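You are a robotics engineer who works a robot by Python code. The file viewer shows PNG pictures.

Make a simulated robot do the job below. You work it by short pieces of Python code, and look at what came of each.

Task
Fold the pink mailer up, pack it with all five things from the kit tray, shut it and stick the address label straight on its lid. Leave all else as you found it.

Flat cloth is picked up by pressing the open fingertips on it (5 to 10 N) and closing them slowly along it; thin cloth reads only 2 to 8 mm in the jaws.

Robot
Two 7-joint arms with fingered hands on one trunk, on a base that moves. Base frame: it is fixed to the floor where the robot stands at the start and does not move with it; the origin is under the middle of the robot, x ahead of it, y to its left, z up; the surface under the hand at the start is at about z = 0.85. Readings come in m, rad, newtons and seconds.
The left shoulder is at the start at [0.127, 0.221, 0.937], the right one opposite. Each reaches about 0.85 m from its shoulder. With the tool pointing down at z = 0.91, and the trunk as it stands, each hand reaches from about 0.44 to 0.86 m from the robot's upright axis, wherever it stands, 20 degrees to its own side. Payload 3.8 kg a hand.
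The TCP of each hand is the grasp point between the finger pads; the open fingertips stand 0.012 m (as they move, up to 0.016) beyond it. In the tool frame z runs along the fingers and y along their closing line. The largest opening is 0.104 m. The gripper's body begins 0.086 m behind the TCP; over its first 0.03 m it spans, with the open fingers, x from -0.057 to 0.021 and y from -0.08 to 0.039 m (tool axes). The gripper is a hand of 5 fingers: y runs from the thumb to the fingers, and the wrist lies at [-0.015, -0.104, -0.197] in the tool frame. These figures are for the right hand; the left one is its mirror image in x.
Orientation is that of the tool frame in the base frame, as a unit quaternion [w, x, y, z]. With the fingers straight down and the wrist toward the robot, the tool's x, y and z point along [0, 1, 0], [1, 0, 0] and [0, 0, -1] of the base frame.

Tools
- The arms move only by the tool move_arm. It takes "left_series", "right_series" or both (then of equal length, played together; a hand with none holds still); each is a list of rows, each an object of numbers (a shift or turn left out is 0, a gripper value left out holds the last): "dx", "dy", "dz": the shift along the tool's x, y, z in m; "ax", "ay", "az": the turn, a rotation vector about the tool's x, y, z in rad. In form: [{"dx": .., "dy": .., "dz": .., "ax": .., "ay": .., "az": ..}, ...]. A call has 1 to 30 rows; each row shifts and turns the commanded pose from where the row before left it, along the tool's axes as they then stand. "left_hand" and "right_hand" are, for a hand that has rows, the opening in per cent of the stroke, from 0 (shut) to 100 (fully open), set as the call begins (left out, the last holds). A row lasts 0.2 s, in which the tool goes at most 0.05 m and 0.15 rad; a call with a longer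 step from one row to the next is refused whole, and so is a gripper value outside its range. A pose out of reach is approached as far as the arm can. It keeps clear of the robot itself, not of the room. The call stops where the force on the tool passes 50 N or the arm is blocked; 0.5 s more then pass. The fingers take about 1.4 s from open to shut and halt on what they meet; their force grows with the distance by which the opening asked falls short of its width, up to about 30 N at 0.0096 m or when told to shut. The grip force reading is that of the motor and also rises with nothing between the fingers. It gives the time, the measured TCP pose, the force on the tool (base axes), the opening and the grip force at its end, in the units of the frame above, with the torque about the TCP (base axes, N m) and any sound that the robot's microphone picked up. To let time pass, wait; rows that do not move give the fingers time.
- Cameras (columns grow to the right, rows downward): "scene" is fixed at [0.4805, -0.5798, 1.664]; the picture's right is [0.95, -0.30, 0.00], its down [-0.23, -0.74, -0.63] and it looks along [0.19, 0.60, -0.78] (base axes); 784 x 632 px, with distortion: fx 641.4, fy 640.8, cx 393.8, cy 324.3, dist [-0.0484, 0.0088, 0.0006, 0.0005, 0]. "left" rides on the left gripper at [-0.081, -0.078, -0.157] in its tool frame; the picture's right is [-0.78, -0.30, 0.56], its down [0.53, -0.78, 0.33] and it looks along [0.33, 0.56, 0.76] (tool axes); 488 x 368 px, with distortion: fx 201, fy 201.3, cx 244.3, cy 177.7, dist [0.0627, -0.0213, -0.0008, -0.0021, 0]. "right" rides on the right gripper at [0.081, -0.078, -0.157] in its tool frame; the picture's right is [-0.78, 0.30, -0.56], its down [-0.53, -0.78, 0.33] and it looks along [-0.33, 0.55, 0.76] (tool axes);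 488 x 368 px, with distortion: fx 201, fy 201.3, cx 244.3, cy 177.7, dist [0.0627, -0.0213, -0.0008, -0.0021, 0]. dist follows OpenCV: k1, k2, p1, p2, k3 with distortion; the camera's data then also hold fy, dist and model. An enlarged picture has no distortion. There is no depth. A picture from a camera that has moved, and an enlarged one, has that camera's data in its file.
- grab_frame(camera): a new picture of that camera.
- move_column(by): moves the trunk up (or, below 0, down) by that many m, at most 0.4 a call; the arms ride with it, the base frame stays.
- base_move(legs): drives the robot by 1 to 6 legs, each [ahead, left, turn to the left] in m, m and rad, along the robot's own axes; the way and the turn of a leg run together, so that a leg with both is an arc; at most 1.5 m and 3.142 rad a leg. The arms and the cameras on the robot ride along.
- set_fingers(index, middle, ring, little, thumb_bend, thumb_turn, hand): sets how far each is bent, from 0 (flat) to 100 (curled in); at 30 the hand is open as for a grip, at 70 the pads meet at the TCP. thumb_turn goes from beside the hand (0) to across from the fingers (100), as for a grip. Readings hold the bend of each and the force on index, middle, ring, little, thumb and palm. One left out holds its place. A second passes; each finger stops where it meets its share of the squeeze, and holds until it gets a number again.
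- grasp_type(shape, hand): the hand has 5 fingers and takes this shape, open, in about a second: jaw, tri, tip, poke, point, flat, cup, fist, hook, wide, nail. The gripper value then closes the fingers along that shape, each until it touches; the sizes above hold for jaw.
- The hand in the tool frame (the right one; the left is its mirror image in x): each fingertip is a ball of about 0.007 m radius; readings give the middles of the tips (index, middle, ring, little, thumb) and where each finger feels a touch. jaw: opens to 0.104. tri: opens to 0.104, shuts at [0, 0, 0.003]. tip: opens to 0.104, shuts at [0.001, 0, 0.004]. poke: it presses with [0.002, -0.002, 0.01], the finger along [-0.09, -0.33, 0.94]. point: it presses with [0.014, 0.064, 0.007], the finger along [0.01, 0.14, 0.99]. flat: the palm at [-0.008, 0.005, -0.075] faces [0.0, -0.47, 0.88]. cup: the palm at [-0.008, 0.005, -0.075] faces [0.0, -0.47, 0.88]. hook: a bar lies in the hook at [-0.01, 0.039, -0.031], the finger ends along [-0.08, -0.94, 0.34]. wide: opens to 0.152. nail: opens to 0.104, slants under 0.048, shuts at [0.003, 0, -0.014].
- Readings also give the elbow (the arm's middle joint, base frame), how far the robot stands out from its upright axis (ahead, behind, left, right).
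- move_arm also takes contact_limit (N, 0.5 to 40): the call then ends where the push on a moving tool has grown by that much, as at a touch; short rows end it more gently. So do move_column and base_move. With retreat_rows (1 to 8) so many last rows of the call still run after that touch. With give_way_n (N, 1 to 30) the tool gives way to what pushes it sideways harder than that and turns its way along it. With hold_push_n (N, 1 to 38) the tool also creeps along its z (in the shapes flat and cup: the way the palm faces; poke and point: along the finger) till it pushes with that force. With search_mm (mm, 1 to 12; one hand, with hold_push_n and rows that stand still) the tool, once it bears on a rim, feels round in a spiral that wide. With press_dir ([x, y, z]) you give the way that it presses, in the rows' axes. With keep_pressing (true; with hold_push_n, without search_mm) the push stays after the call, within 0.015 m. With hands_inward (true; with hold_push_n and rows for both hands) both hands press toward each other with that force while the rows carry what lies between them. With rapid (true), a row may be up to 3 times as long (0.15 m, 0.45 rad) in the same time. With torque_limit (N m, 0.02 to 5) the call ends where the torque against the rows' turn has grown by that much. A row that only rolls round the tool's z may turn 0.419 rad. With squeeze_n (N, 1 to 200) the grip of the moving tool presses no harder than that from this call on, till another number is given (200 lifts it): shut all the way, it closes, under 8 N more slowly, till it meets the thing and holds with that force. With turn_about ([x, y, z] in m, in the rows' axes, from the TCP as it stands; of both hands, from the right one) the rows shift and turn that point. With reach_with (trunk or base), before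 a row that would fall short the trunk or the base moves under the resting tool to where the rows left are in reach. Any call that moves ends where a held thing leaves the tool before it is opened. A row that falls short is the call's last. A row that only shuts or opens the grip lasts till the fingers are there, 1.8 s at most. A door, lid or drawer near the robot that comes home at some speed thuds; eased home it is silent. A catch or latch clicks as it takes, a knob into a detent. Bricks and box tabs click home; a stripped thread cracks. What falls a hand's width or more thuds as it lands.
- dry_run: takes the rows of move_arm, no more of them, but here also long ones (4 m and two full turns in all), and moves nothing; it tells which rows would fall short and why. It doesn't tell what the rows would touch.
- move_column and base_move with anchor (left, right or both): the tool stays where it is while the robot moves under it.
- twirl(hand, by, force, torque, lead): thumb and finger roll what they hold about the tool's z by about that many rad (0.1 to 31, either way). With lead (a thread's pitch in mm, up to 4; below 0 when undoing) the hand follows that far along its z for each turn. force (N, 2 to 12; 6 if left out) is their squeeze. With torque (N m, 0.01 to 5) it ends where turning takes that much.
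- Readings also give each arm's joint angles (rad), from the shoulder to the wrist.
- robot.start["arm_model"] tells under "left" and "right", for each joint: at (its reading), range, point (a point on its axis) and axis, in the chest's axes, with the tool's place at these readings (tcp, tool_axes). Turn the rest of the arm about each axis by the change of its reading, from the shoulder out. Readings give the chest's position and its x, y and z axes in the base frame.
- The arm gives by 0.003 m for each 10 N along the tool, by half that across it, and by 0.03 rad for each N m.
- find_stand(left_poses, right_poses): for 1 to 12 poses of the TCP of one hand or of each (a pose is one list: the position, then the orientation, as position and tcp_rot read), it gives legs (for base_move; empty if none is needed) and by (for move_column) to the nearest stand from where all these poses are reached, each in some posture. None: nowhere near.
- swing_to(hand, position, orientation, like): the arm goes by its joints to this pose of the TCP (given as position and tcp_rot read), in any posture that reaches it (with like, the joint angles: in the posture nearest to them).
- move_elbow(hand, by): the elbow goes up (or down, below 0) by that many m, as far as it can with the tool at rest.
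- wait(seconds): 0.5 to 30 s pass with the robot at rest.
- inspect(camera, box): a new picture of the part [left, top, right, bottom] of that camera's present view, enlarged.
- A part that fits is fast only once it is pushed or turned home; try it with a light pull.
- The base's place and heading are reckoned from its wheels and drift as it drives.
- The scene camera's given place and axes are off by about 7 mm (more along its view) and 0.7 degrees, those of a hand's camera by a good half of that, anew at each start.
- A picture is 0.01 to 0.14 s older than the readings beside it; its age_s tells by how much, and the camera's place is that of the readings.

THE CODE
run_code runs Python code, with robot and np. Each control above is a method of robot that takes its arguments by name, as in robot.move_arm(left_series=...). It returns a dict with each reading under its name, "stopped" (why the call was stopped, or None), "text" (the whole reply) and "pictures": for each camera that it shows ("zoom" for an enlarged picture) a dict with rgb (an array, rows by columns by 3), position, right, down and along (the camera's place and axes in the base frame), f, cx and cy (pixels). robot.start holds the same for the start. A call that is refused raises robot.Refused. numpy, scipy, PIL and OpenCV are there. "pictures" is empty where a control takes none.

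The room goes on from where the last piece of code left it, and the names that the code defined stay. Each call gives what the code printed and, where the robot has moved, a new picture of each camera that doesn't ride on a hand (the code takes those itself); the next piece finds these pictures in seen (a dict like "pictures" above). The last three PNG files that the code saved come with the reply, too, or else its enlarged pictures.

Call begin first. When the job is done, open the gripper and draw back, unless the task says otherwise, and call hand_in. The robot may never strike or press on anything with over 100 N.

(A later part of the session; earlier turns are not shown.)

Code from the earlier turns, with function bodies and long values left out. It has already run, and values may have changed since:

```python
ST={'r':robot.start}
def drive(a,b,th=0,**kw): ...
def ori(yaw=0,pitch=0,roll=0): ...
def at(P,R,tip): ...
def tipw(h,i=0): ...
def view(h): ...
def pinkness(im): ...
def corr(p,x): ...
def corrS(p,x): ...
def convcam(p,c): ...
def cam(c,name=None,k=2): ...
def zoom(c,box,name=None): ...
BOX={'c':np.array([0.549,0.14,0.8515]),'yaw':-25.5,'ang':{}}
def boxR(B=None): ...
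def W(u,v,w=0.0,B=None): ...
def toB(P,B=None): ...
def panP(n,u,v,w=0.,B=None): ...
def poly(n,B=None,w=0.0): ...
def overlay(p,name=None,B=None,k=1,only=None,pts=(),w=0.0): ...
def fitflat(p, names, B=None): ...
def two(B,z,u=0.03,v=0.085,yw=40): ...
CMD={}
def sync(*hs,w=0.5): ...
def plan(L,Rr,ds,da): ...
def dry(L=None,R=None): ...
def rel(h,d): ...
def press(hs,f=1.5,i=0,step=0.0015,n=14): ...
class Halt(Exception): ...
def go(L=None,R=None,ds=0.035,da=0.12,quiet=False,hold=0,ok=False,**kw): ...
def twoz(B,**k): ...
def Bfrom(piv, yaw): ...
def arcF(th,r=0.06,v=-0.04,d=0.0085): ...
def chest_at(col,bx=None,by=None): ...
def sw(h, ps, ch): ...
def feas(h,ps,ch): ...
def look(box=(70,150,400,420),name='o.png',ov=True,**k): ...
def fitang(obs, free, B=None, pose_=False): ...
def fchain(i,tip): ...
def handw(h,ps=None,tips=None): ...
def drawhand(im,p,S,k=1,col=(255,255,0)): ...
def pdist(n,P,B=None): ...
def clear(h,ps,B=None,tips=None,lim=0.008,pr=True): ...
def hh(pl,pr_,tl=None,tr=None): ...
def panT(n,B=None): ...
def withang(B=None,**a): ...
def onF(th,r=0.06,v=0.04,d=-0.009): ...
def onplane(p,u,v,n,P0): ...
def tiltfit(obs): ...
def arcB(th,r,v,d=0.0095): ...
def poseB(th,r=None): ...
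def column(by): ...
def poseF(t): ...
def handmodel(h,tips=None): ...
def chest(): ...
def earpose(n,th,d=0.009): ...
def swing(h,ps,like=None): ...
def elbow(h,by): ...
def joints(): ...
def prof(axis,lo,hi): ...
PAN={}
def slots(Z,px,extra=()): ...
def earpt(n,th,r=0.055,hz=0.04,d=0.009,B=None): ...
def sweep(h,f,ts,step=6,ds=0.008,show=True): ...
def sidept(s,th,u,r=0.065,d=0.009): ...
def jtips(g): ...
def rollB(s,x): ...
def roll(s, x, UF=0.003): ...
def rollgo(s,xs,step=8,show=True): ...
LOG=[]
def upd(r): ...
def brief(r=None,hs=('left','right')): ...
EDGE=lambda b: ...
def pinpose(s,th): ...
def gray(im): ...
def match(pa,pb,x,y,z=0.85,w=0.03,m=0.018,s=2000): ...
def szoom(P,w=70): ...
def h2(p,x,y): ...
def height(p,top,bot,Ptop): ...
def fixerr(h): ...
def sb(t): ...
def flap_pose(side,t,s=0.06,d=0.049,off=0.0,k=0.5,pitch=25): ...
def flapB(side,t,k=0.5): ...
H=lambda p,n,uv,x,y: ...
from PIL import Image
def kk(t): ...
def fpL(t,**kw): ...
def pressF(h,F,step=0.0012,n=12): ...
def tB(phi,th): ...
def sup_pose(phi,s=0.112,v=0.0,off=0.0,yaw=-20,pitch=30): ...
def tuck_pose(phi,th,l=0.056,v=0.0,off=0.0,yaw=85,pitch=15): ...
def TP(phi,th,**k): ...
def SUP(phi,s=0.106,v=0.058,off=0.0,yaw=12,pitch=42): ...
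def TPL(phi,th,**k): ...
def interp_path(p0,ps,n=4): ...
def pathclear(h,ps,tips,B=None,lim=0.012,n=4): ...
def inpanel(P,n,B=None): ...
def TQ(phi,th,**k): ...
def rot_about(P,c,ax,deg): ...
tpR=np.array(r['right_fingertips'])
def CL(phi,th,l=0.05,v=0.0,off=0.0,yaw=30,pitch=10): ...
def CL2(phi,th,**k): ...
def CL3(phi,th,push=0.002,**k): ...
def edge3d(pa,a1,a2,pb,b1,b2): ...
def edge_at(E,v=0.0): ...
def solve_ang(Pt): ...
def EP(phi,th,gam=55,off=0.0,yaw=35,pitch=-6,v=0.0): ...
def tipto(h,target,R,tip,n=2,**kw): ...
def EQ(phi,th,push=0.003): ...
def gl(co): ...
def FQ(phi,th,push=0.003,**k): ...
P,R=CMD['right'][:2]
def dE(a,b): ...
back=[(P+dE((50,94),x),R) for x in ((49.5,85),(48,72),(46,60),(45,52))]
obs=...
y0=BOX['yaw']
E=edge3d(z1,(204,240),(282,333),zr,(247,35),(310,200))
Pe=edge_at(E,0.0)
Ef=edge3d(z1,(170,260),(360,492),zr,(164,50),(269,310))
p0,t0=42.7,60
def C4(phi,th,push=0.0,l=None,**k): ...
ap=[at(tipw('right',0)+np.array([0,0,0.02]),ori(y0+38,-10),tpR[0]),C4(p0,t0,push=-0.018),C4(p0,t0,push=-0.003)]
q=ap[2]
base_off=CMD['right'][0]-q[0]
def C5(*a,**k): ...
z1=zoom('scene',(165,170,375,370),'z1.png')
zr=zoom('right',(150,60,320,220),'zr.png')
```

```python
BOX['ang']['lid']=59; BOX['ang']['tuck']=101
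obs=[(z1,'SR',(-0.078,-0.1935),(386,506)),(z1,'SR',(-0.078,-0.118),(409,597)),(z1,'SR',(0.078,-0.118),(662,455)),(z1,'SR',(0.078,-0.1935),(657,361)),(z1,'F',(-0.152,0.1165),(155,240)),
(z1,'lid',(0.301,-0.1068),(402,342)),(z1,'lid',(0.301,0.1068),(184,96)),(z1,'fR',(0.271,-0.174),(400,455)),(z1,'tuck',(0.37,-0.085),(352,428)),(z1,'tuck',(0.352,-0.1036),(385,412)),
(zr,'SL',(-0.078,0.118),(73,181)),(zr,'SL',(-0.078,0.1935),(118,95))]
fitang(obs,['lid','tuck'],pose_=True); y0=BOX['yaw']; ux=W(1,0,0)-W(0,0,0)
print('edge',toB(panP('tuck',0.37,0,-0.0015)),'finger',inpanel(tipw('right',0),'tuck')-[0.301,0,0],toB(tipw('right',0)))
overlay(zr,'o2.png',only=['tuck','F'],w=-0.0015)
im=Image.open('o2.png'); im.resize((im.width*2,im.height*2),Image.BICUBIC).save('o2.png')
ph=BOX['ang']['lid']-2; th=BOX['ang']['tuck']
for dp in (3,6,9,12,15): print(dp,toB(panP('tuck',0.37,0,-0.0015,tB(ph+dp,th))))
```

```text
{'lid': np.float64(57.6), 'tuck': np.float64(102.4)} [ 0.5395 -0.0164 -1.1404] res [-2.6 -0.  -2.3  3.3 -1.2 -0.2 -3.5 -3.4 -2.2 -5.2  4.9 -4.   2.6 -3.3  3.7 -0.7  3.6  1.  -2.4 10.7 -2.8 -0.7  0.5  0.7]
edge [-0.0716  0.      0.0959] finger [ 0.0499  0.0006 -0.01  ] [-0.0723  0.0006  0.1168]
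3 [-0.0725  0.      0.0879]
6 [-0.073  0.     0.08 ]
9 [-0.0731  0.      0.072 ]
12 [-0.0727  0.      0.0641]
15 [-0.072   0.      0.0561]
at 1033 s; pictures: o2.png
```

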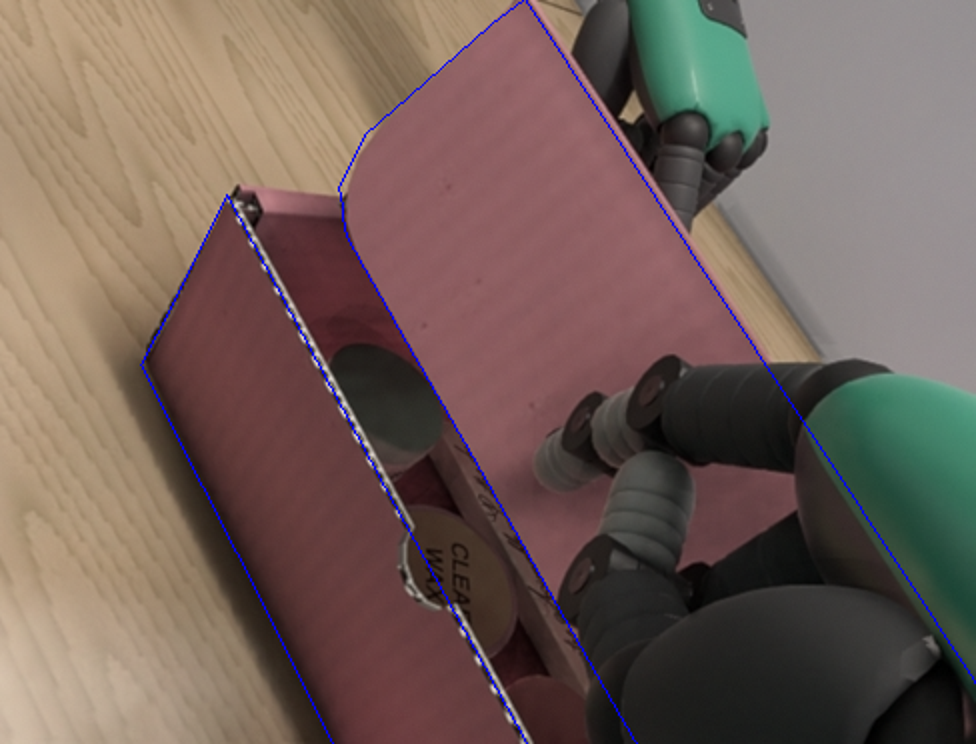

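```python
P0,R0=CMD['right'][:2]; c0=panP('tuck',0.351,0,-0.0085,tB(ph,th))
def mv(phi,t): return (P0+panP('tuck',0.351,0,-0.0085,tB(phi,t))-c0,R0)
go(R=[mv(ph+3,th-0.5),mv(ph+6,th-1),mv(ph+10,th-1)],ds=0.003,ok=True); brief()
zr=zoom('right',(150,60,320,220),'zr0.png')
go(R=[mv(ph+15,th-3)],ds=0.003,contact_limit=4,ok=True); brief(); print(toB(tipw('right',0)))
z1=zoom('scene',(165,170,375,370),'z1.png'); zr=zoom('right',(150,60,320,220),'zr.png')
```

```text
R tip [ 0.4655 -0.0144  0.9442] err [-0.6  1.  -1.3] 0.002 F [-2.9  0.4  1.4] gap 0.0275 ff [3.0, 0.1, 0.1, 0.0, 0.0, 0.1]
L tip [0.624  0.048  0.9068] err [ 1.2 -2.2  3.2] 0.005 F [1.4 0.8 0.1] gap 0.0274 ff [1.3, 0.1, 0.0, 0.1, 0.1, 0.0]
R tip [ 0.4655 -0.0144  0.9442] err [-0.6  1.  -1.3] 0.002 F [-2.9  0.4  1.4] gap 0.0275 ff [3.0, 0.1, 0.1, 0.0, 0.0, 0.1]
R tip [ 0.4625 -0.0143  0.9297] err [-1.3  1.  -2.6] 0.003 F [-1.3 -0.2  1.2] gap 0.0275 ff [1.9, 0.0, 0.0, 0.0, 0.0, 0.0]
L tip [0.6242 0.0481 0.9067] err [ 1.3 -2.1  3.1] 0.005 F [ 0.8 -0.3  0.2] gap 0.0274 ff [1.1, 0.0, 0.1, 0.1, 0.0, 0.0]
R tip [ 0.4625 -0.0143  0.9297] err [-1.3  1.  -2.6] 0.003 F [-1.3 -0.2  1.2] gap 0.0275 ff [1.9, 0.0, 0.0, 0.0, 0.0, 0.0]
[-0.077   0.0006  0.0782]
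at 1037 s; pictures: scene, zr0.png, z1.png, zr.png
```

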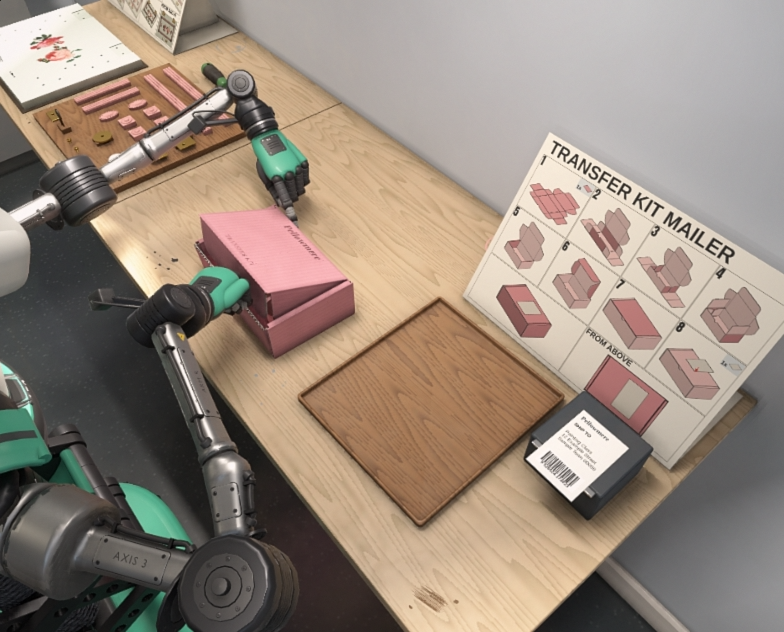

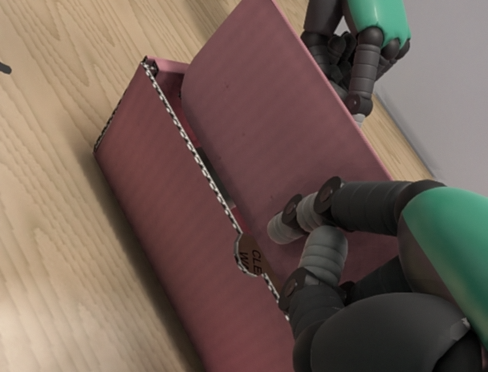

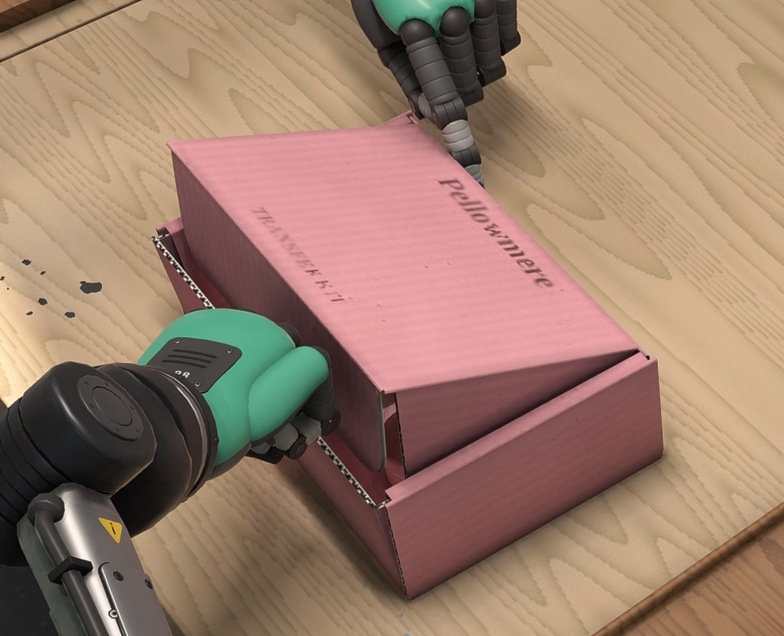

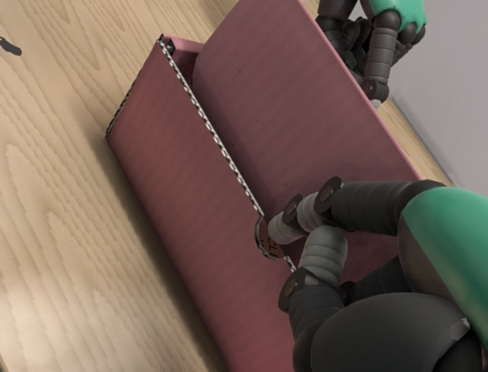

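```python
P,R=CMD['right'][:2]
go(R=(P+np.array([0,0,-0.002]),R),ds=0.002,contact_limit=4,ok=True,quiet=True); print(toB(tipw('right',0)))
P,R=CMD['right'][:2]
go(R=[(P-ux*0.004+[0,0,-0.0005],R),(P-ux*0.009,R),(P-ux*0.016+[0,0,0.003],R)],ds=0.002); brief()
zr=zoom('right',(150,60,320,220),'zr.png'); z1=zoom('scene',(165,170,375,370),'z1.png')
```

```text
[-0.0761  0.0008  0.0755]
R tip [ 0.4472 -0.0144  0.9284] err [-0.6  1.2 -4.9] 0.005 F [-0.  -0.9 -0.3] gap 0.0279 ff [0.0, 0.1, 0.0, 0.0, 0.0, 0.1]
L tip [0.6242 0.048  0.9065] err [ 1.5 -2.2  2.9] 0.004 F [ 1.1  0.3 -1.3] gap 0.0274 ff [0.9, 0.0, 0.0, 0.1, 0.1, 0.0]
R tip [ 0.4472 -0.0144  0.9284] err [-0.6  1.2 -4.9] 0.005 F [-0.  -0.9 -0.3] gap 0.0279 ff [0.0, 0.1, 0.0, 0.0, 0.0, 0.1]
at 1040 s; pictures: scene, zr.png, z1.png
```

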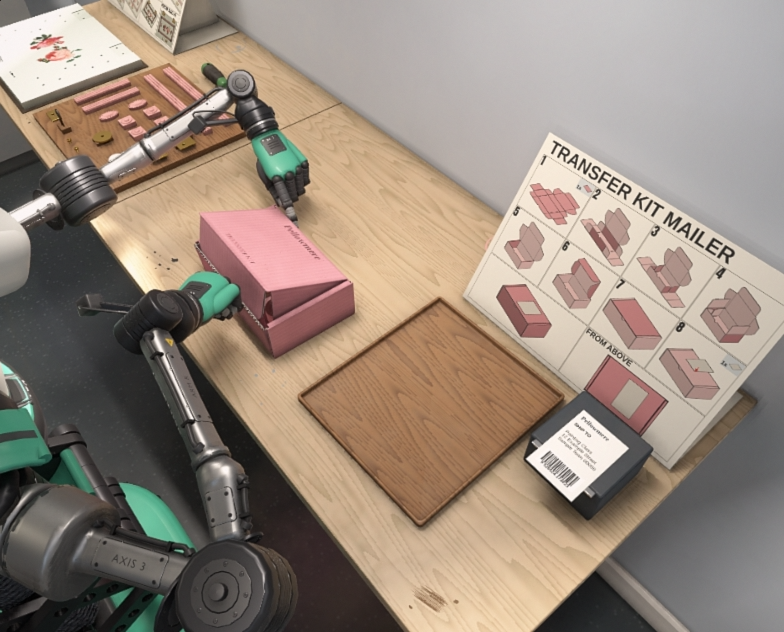

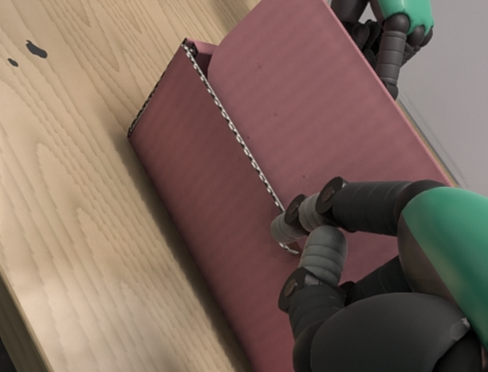

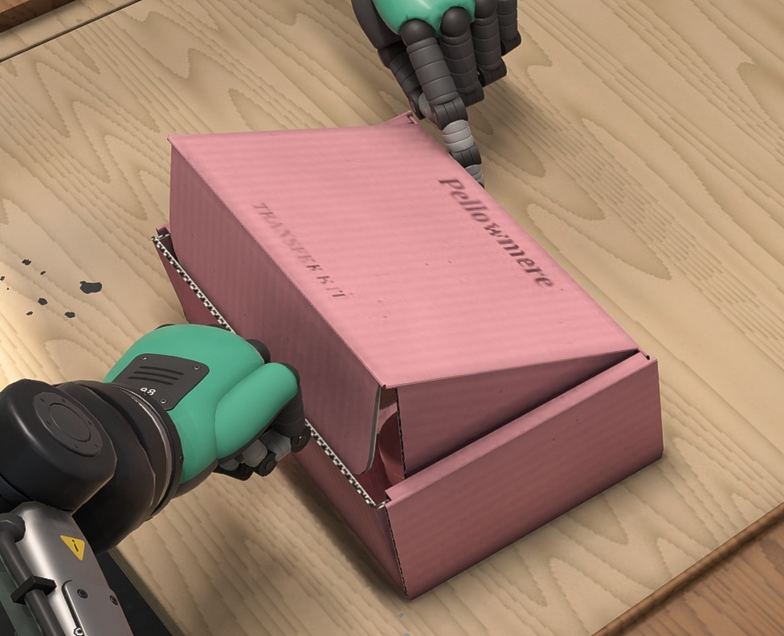

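```python
BOX['ang']['lid']=69+2; BOX['ang']['tuck']=94
fitang([(z1,'lid',(0.301,-0.1068),(385,387)),(z1,'lid',(0.301,0.1068),(170,140))],['lid'])
ph=BOX['ang']['lid']-2
def LP(phi,s=0.128,v=0.0,off=0.0,yaw=40,pitch=2):
    return at(panP('lid',0.1512+s,v,-0.0085-off,tB(phi,92)),ori(y0+yaw,pitch),tpR[0])
t=tipw('right',0); R=CMD['right'][1]
ap=[at(t-ux*0.004+[0,0,0.03],R,tpR[0]),at(t+[0,0,0.075],ori(y0+40,6),tpR[0]),LP(ph,off=0.02),LP(ph,off=0.003)]
pathclear('right',ap[:3],tpR,lim=0.006)
go(R=ap,ds=0.012,da=0.08,quiet=True)
for a_ in (75,81,86):
    r=go(R=LP(a_),ds=0.003,hold=2,ok=True)
    print(a_,toB(tipw('right',0)),r.get('right_mean force'),r['right_finger forces'][0])
z1=zoom('scene',(165,170,375,370),'z1.png')
```

```text
{'lid': np.float64(68.2)} [] res [4.1 1.  3.5 0.7]
R tip [ 0.4987 -0.0143  0.965 ] err [ 1.1  0.9 -3.1] 0.006 F [-0.7  0.7  1.7] gap 0.0279 ff [1.3, 0.0, 0.0, 0.0, 0.0, 0.0]
75 [-0.0408  0.0013  0.1135] [-0.1, -0.08, 1.23] 1.3
R tip [ 0.497  -0.0132  0.9539] err [ 2.2  1.5 -2.7] 0.011 F [ 0.5 -0.6  2.7] gap 0.0279 ff [2.6, 0.1, 0.0, 0.1, 0.0, 0.0]
81 [-0.0426  0.0024  0.1024] [0.53, -0.47, 2.63] 2.6
R tip [ 0.4933 -0.0118  0.9448] err [-0.6  1.5 -1.4] 0.016 F [-0.1 -1.5  5.7] gap 0.0287 ff [6.6, 0.0, 0.0, 0.0, 0.0, 0.0]
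86 [-0.0462  0.0037  0.0933] [-0.07, -0.67, 6.08] 6.6
at 1048 s; pictures: scene, z1.png
```

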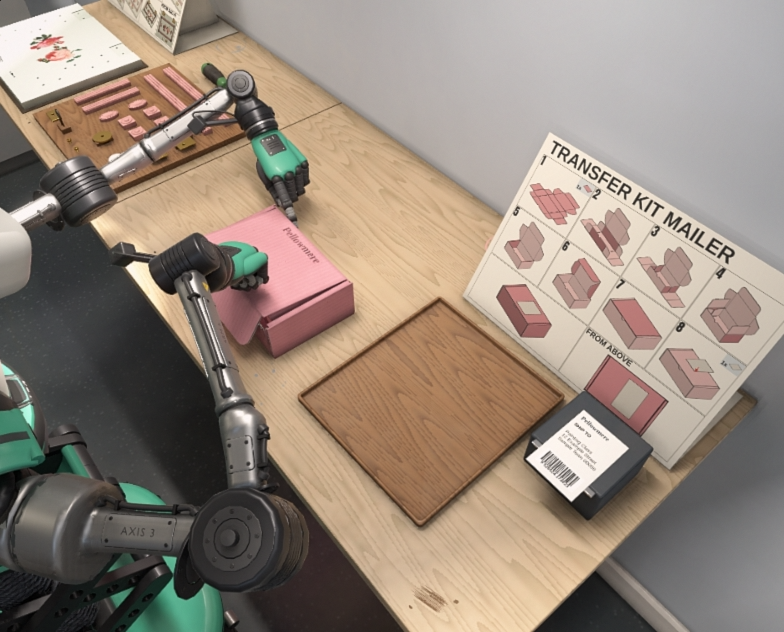

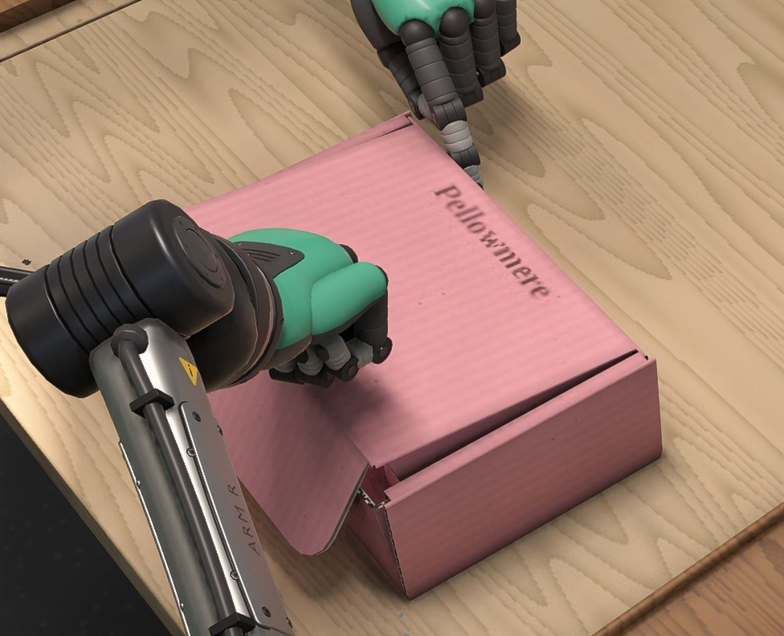

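```python
sync('right'); t=tipw('right',0); R=CMD['right'][1]
go(R=[LP(78),LP(68),LP(60,off=0.005),LP(52,off=0.02),LP(48,off=0.04)],ds=0.008,quiet=True)
t=tipw('right',0)
go(R=[at(t+np.array([-0.06,-0.03,0.01]),R,tpR[0]),at(np.array([0.39,-0.07,1.04]),ori(y0+45,4),tpR[0])],ds=0.02,hold=2)
z1=zoom('scene',(165,170,375,370),'z1.png'); pr=cam('right','r.png'); print(LOG[-5:] if isinstance(LOG,list) else '')
```

```text
R tip [ 0.3953 -0.0677  1.0397] err [5.2 1.8 0.1] 0.023 F [-0.4 -0.6 -0.3] gap 0.0277 ff [0.0, 0.1, 0.1, 0.0, 0.0, 0.0]
[(712.8, ["stopped in row 10 (right hand): the force on the tool changed by as much as was asked; the commanded pose now lies on the row's line, as far along as the tool got"]), (728.0, ["stopped in row 6 (right hand): the force on the tool changed by as much as was asked; the commanded pose now lies on the row's line, as far along as the tool got"]), (768.0, ["stopped in row 9 (right hand): the force on the tool changed by as much as was asked; the commanded pose now lies on the row's line, as far along as the tool got"]), (790.4, ["stopped in row 6 (right hand): the force on the tool changed by as much as was asked; the commanded pose now lies on the row's line, as far along as the tool got"]), (888.2, ["stopped in row 9 (right hand): the force on the tool changed by as much as was asked; the commanded pose now lies on the row's line, as far along as the tool got"])]
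at 1056 s; pictures: scene, z1.png, r.png
```

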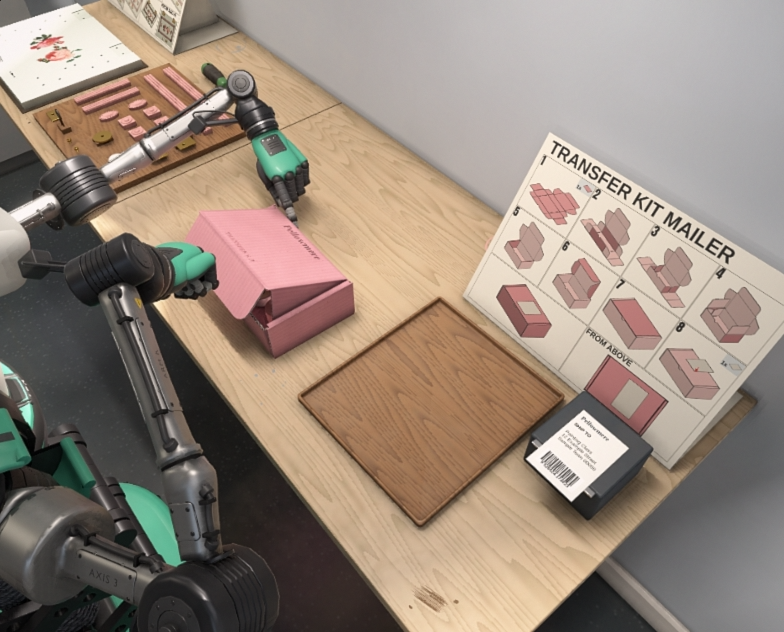

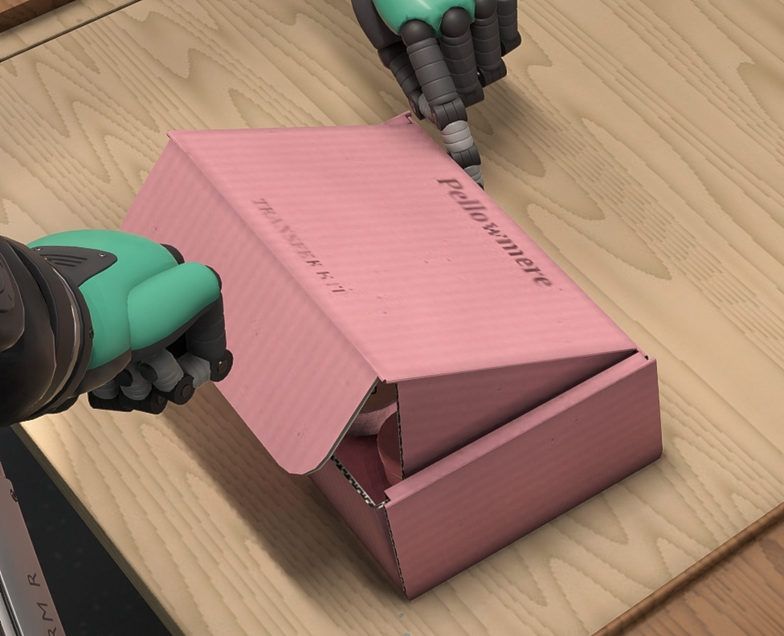

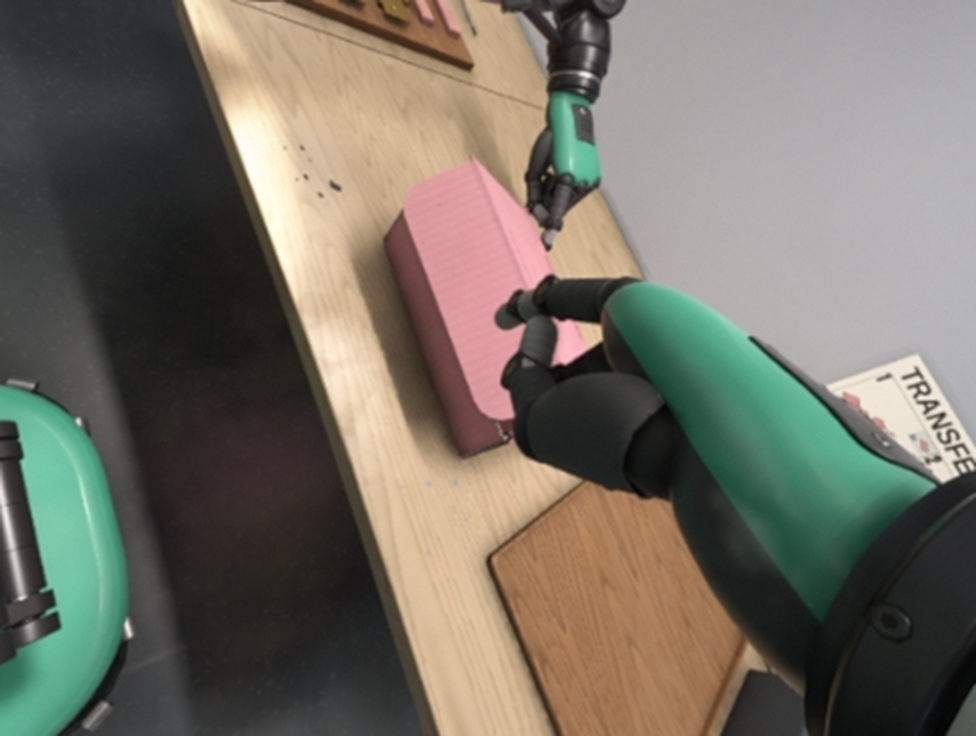

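```python
BOX['ang']['lid']=67; BOX['ang']['tuck']=60
obs=[(z1,'SR',(-0.078,-0.1935),(386,506)),(z1,'SR',(-0.078,-0.118),(409,597)),(z1,'SR',(0.078,-0.118),(662,455)),(z1,'SR',(0.078,-0.1935),(657,361)),
(z1,'lid',(0.301,-0.1068),(384,381)),(z1,'lid',(0.301,0.1068),(170,134)),(z1,'tuck',(0.37,-0.085),(281,467)),(z1,'tuck',(0.352,-0.1036),(327,461)),H(pr,'tuck',(0.37,0.085),403,213),H(pr,'tuck',(0.37,-0.085),477,406),H(pr,'lid',(0.301,0.1068),474,158)]
fitang(obs,['lid','tuck'])
overlay(z1,'o.png',only=['lid','tuck','F','SR','fR'],w=-0.0015); overlay(pr,'o2.png',k=2,only=['lid','tuck','F'],w=-0.0015)
p0=BOX['ang']['lid']-2; t0=BOX['ang']['tuck']; print(p0,t0,toB(panP('tuck',0.37,0,-0.0015)))
for ph_ in (58,60,62,64): print(ph_,[tuple(toB(panP('tuck',0.37,0,0.0015,tB(ph_,t)))[[0,2]].round(4)) for t in (85,90,95,99)])
```

```text
{'lid': np.float64(66.6), 'tuck': np.float64(65.0)} [] res [-2.6 -0.  -2.3  3.3 -1.2 -0.2 -3.5 -3.4  7.1 -0.3  4.8 -0.3  1.6  1.4 -2.8  1.9 -0.  -1.4 -0.1 -0.4 -0.8  0.5]
64.62059731585875 64.97871089845842 [-0.1103  0.      0.0959]
58 [(np.float64(-0.0882), np.float64(0.0979)), (np.float64(-0.0831), np.float64(0.0946)), (np.float64(-0.0778), np.float64(0.0918)), (np.float64(-0.0734), np.float64(0.0898))]
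60 [(np.float64(-0.0889), np.float64(0.0921)), (np.float64(-0.0837), np.float64(0.0889)), (np.float64(-0.0783), np.float64(0.0863)), (np.float64(-0.0739), np.float64(0.0845))]
62 [(np.float64(-0.0894), np.float64(0.0862)), (np.float64(-0.0841), np.float64(0.0833)), (np.float64(-0.0786), np.float64(0.0808)), (np.float64(-0.0741), np.float64(0.0792))]
64 [(np.float64(-0.0897), np.float64(0.0803)), (np.float64(-0.0843), np.float64(0.0775)), (np.float64(-0.0788), np.float64(0.0753)), (np.float64(-0.0742), np.float64(0.0738))]
at 1056 s; pictures: o.png, o2.png
```

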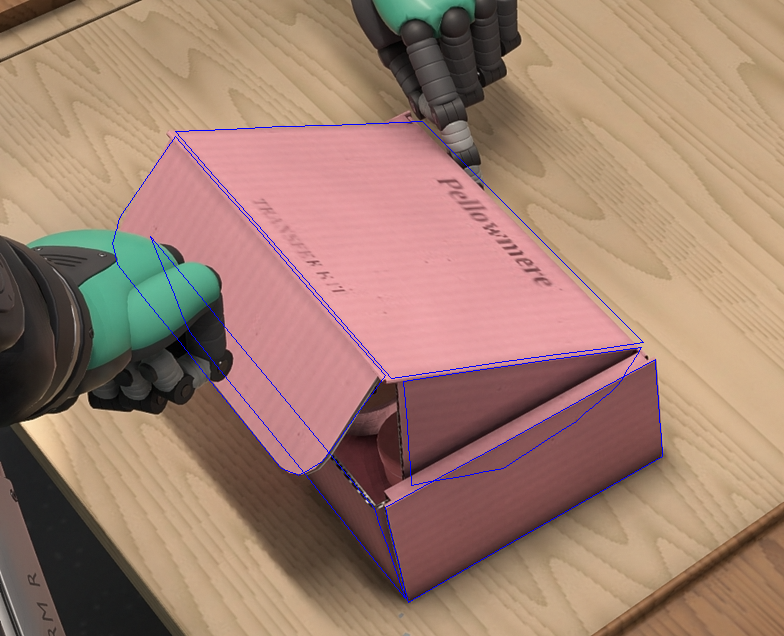

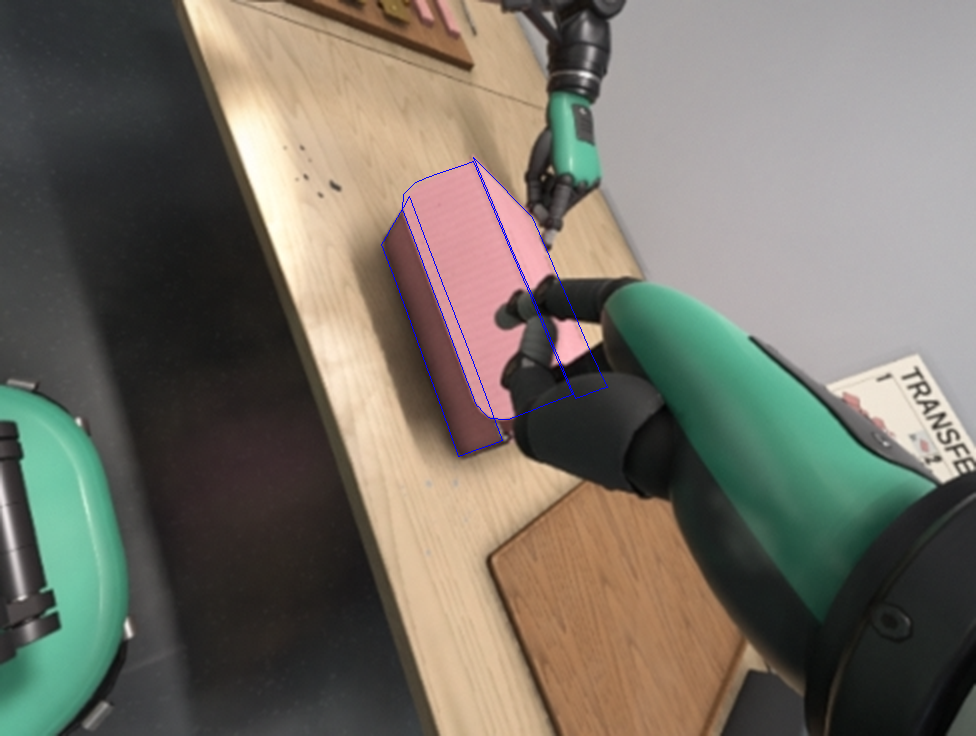

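```python
BOX['ang']['B']=90; BOX['ang']['lid']=64
fitang(obs,['lid','tuck'])
p0=BOX['ang']['lid']; t0=BOX['ang']['tuck']
def C4(phi,th,push=0.0,l=None,**k):
    ab=phi+th
    a=dict(yaw=40,pitch=float(np.interp(ab,[127,165],[8,12])),l=l if l is not None else float(np.interp(ab,[127,165],[0.058,0.054])),off=-push); a.update(k); return CL(phi,th,**a)
sync('right')
go(R=[C4(p0,t0,push=-0.03),C4(p0,t0,push=-0.012)],ds=0.012,da=0.08,quiet=True)
q=C4(p0,t0,push=-0.003); tipto('right',q[0]+q[1]@tpR[0],q[1],tpR[0],n=1,ds=0.006); base_off=CMD['right'][0]-q[0]; print(base_off)
go(R=[C5(p0,t0),C5(p0,73,0.001),C5(p0-1.5,81,0.002),C5(p0-4,88,0.002)],ds=0.003,da=0.04,ok=True); brief()
z1=zoom('scene',(165,170,375,370),'z1.png'); zr=zoom('right',(150,60,320,220),'zr.png'); overlay(z1,'o.png',B=tB(p0-4,88),only=['lid','tuck','F','SR','fR'])
```

```text
{'lid': np.float64(63.9), 'tuck': np.float64(68.2)} [] res [-2.6 -0.  -2.3  3.3 -1.2 -0.2 -3.5 -3.4  3.1 -1.2  0.8 -1.7  2.1  1.8 -3.5  2.  -0.  -1.2 -0.1 -0.4 -1.  -0.5]
tip err [0.9 0.8 0.7]
[ 0.0027  0.0011 -0.0023]
R tip [ 0.4493 -0.0141  0.9554] err [-1.9 -0.3  0.7] 0.012 F [-1.1 -0.8  0.2] gap 0.0275 ff [1.5, 0.0, 0.0, 0.0, 0.0, 0.0]
L tip [0.6241 0.049  0.9068] err [ 1.3 -2.2  2.9] 0.005 F [ 1.7  0.2 -0.2] gap 0.0277 ff [0.5, 0.1, 0.0, 0.0, 0.0, 0.0]
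R tip [ 0.4493 -0.0141  0.9554] err [-1.9 -0.3  0.7] 0.012 F [-1.1 -0.8  0.2] gap 0.0275 ff [1.5, 0.0, 0.0, 0.0, 0.0, 0.0]
at 1063 s; pictures: scene, z1.png, zr.png, o.png
```

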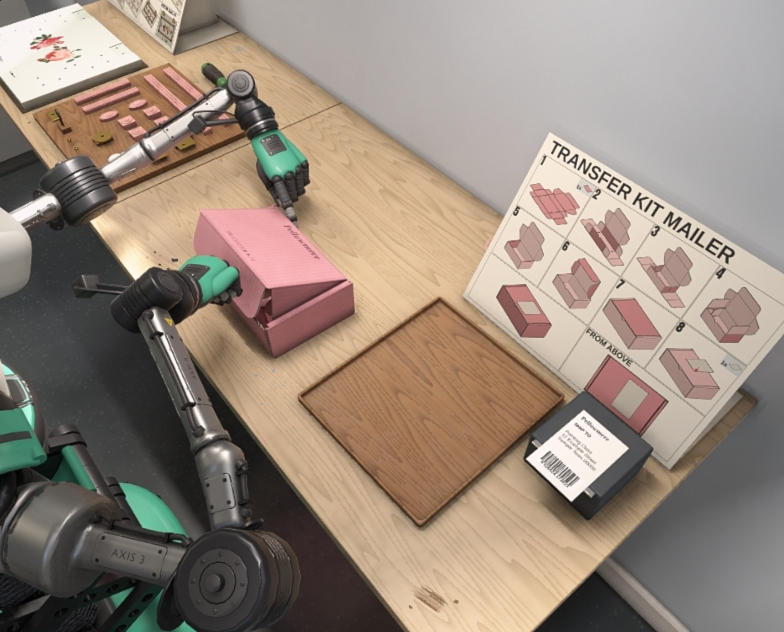

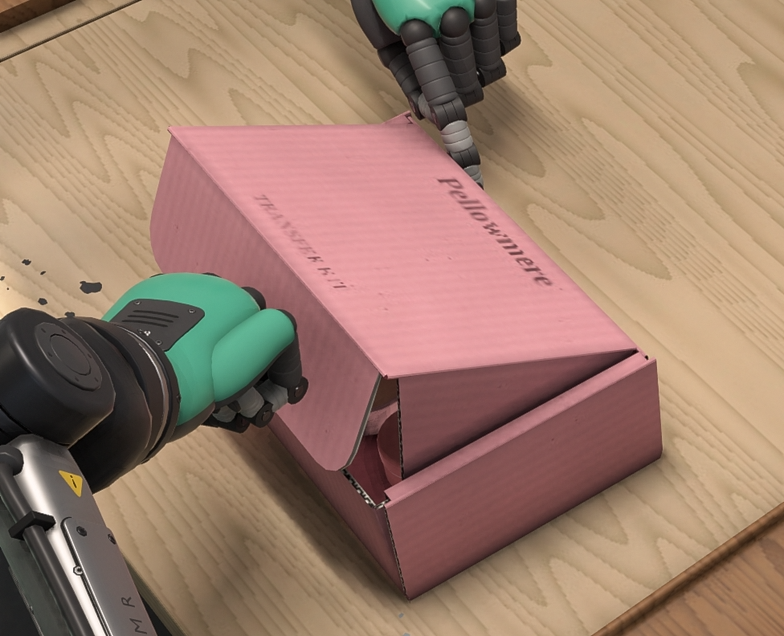

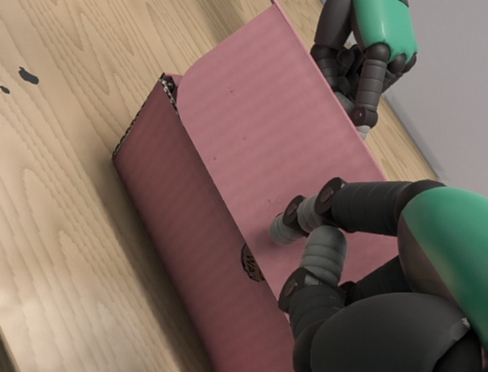

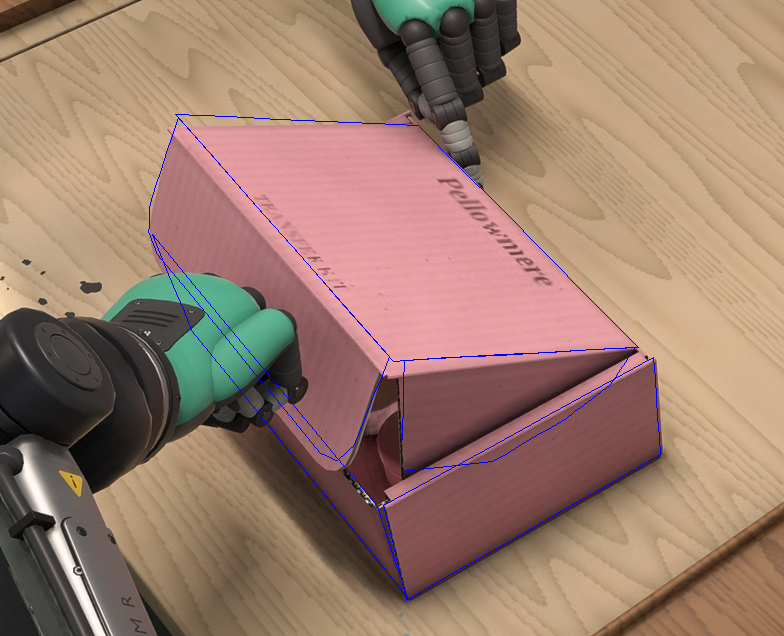

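```python
import inspect as _i, linecache
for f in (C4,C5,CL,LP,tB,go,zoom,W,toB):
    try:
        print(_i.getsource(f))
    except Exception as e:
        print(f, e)
print(BOX)
print(tipw('right',0), toB(tipw('right',0)))
zoom('scene',(165,170,375,370),'z1')
zoom('right',(150,60,320,220),'z2')
```

```text
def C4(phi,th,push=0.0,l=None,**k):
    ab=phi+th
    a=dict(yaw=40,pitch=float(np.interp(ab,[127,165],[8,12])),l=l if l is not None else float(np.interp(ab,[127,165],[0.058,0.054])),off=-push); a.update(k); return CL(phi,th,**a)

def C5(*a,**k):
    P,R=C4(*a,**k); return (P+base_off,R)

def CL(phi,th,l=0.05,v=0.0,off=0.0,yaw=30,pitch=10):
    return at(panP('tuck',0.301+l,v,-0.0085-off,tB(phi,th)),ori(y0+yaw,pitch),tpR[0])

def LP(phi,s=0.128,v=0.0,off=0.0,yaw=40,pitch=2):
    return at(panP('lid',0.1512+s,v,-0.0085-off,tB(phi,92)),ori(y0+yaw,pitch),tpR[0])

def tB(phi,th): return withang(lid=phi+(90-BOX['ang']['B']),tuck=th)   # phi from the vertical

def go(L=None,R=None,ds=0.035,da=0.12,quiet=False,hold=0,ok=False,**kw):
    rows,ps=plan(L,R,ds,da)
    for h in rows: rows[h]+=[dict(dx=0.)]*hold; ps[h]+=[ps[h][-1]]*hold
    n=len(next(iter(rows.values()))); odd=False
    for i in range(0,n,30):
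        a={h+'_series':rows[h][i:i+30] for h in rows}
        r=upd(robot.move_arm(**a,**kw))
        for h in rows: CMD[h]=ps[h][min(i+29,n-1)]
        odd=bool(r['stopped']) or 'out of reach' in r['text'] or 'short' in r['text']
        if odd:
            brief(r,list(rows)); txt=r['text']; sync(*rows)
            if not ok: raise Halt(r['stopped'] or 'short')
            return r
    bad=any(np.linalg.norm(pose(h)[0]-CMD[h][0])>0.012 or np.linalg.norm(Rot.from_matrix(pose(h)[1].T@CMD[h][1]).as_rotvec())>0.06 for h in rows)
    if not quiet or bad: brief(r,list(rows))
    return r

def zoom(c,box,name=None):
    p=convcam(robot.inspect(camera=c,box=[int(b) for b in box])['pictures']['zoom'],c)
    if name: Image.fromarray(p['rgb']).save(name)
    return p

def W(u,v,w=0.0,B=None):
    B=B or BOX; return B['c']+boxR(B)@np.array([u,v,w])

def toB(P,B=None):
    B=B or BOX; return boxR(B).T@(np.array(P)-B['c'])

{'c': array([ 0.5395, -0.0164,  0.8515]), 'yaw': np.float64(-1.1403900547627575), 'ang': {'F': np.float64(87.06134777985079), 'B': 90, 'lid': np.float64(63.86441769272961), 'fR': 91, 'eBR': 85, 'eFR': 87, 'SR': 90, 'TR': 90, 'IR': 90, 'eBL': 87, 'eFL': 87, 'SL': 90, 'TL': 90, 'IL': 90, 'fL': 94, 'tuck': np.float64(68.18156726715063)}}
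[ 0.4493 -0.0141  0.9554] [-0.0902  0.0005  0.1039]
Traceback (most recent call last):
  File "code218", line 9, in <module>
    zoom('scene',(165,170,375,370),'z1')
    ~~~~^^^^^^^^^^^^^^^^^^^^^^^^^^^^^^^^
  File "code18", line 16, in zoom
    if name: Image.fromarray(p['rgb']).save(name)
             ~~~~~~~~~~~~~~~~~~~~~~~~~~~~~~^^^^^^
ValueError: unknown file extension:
at 1063 s; pictures: 1235_zoom.png
```

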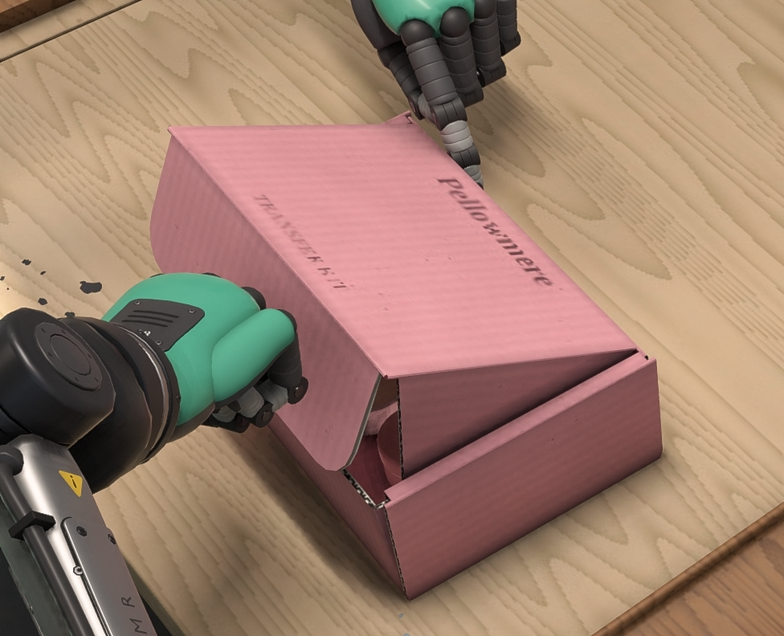

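```python
print(PAN)
print(base_off, p0)
zoom('right',(150,60,320,220),'z2.png')
```

```text
{'base': (None, None, None, [(-0.0766, -0.118), (0.0766, -0.118), (0.0766, 0.118), (-0.0766, 0.118)]), 'F': ('base', (-0.0766, 0), (-1, 0), [(-0.0766, -0.1165), (-0.0766, 0.1165), (-0.152, 0.1165), (-0.152, -0.1165)]), 'B': ('base', (0.0766, 0), (1, 0), [(0.0766, -0.1165), (0.0766, 0.1165), (0.1512, 0.1165), (0.1512, -0.1165)]), 'lid': ('B', (0.1512, 0), (1, 0), [(0.1512, -0.1068), (0.1512, 0.1068), (0.301, 0.1068), (0.301, -0.1068)]), 'tuck': ('lid', (0.301, 0), (1, 0), [(0.301, -0.1036), (0.301, 0.1036), (0.352, 0.1036), (0.365, 0.097), (0.37, 0.085), (0.37, -0.085), (0.365, -0.097), (0.352, -0.1036)]), 'eFL': ('F', (0, 0.115), (0, 1), [(-0.0795, 0.115), (-0.0795, 0.184), (-0.0835, 0.1884), (-0.134, 0.1884), (-0.146, 0.163), (-0.1495, 0.115)]), 'eBL': ('B', (0, 0.115), (0, 1), [(0.0795, 0.115), (0.0795, 0.184), (0.0835, 0.1884), (0.134, 0.1884), (0.146, 0.163), (0.1495, 0.115)]), 'SL': ('base', (0, 0.118), (0, 1), [(-0.078, 0.118), (0.078, 0.118), (0.078, 0.1935), (-0.078, 0.1935)]), 'TL': ('SL', (0, 0.1935), (0, 1), [(-0.074, 0.1935), (0.074, 0.1935), (0.074, 0.2), (-0.074, 0.2)]), 'IL': ('TL', (0, 0.2), (0, 1), [(-0.074, 0.2), (0.074, 0.2), (0.0712, 0.274), (-0.0712, 0.274)]), 'fL': ('lid', (0, 0.1068), (0, 1), [(0.153, 0.1068), (0.159, 0.13), (0.179, 0.15), (0.216, 0.174), (0.271, 0.174), (0.295, 0.1068)]), 'eFR': ('F', (0, -0.115), (0, -1), [(-0.0795, -0.115), (-0.0795, -0.184), (-0.0835, -0.1884), (-0.134, -0.1884), (-0.146, -0.163), (-0.1495, -0.115)]), 'eBR': ('B', (0, -0.115), (0, -1), [(0.0795, -0.115), (0.0795, -0.184), (0.0835, -0.1884), (0.134, -0.1884), (0.146, -0.163), (0.1495, -0.115)]), 'SR': ('base', (0, -0.118), (0, -1), [(-0.078, -0.118), (0.078, -0.118), (0.078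, -0.1935), (-0.078, -0.1935)]), 'TR': ('SR', (0, -0.1935), (0, -1), [(-0.074, -0.1935), (0.074, -0.1935), (0.074, -0.2), (-0.074, -0.2)]), 'IR': ('TR', (0, -0.2), (0, -1), [(-0.074, -0.2), (0.074, -0.2), (0.0712, -0.274), (-0.0712, -0.274)]), 'fR': ('lid', (0, -0.1068), (0, -1), [(0.153, -0.1068), (0.159, -0.13), (0.179, -0.15), (0.216, -0.174), (0.271, -0.174), (0.295, -0.1068)])}
[ 0.0027  0.0011 -0.0023] 63.86441769272961
at 1063 s; pictures: z2.png
```

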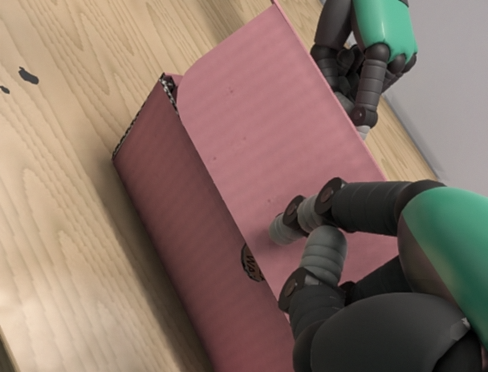

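```python
def ff(h='right'):
    r=ST['r']; return np.round(r[h+'_finger forces'],1), np.round(r.get(h+'_mean force') or r[h+'_wrist_force'],1)
for a in [(59.5,91,0.002),(58.8,95,0.003)]:
    go(R=C5(*a),ds=0.004,quiet=True,hold=2)
    print(a,toB(tipw('right',0)).round(4),ff(),ff('left')[0])
Z=zoom('scene',(165,170,375,370),'z1.png')
Z2=zoom('right',(150,60,320,220),'z2.png')
```

```text
(59.5, 91, 0.002) [-0.0868  0.0005  0.1048] (array([1.6, 0. , 0.1, 0.1, 0.1, 0. ]), array([-1.7, -0.5,  0.4])) [0.5 0.1 0.1 0.  0.  0. ]
(58.8, 95, 0.003) [-0.0845  0.      0.103 ] (array([1.5, 0. , 0.1, 0. , 0. , 0. ]), array([-1.2, -0.3,  0.7])) [0.6 0.  0.1 0.1 0.  0. ]
at 1064 s; pictures: scene, z1.png, z2.png
```

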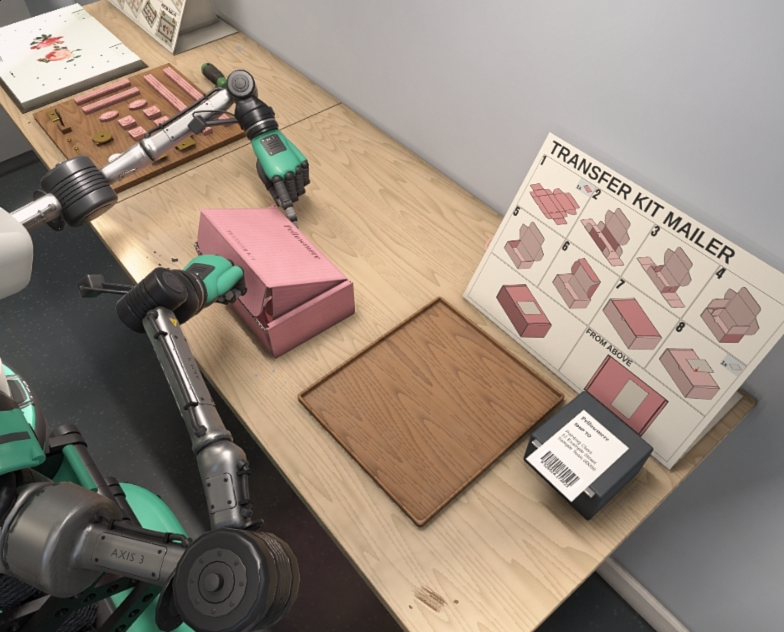

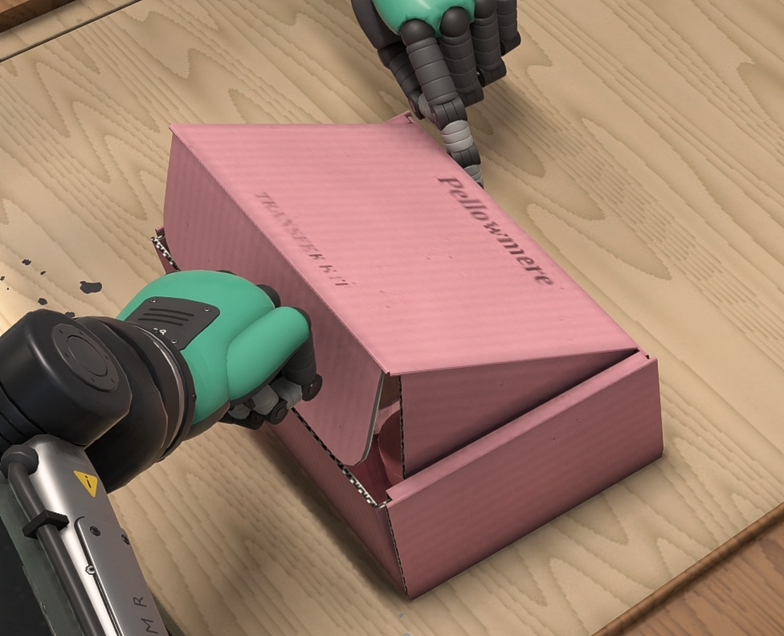

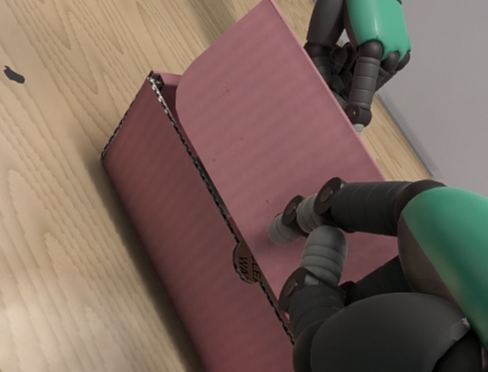

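```python
for ph,th in [(62,95)]:
    overlay(Z,'z1.png',B=tB(ph,th),only=['lid','tuck','F'],k=1.5)
    overlay(Z2,'z2.png',B=tB(ph,th),only=['lid','tuck','F'],k=2)
    print(toB(panP('tuck',0.37,0,0,tB(ph,th))), inpanel(tipw('right',0),'tuck',tB(ph,th)))
```

```text
[-0.0826  0.      0.0814] [ 0.3508  0.     -0.0101]
at 1064 s; pictures: z1.png, z2.png
```

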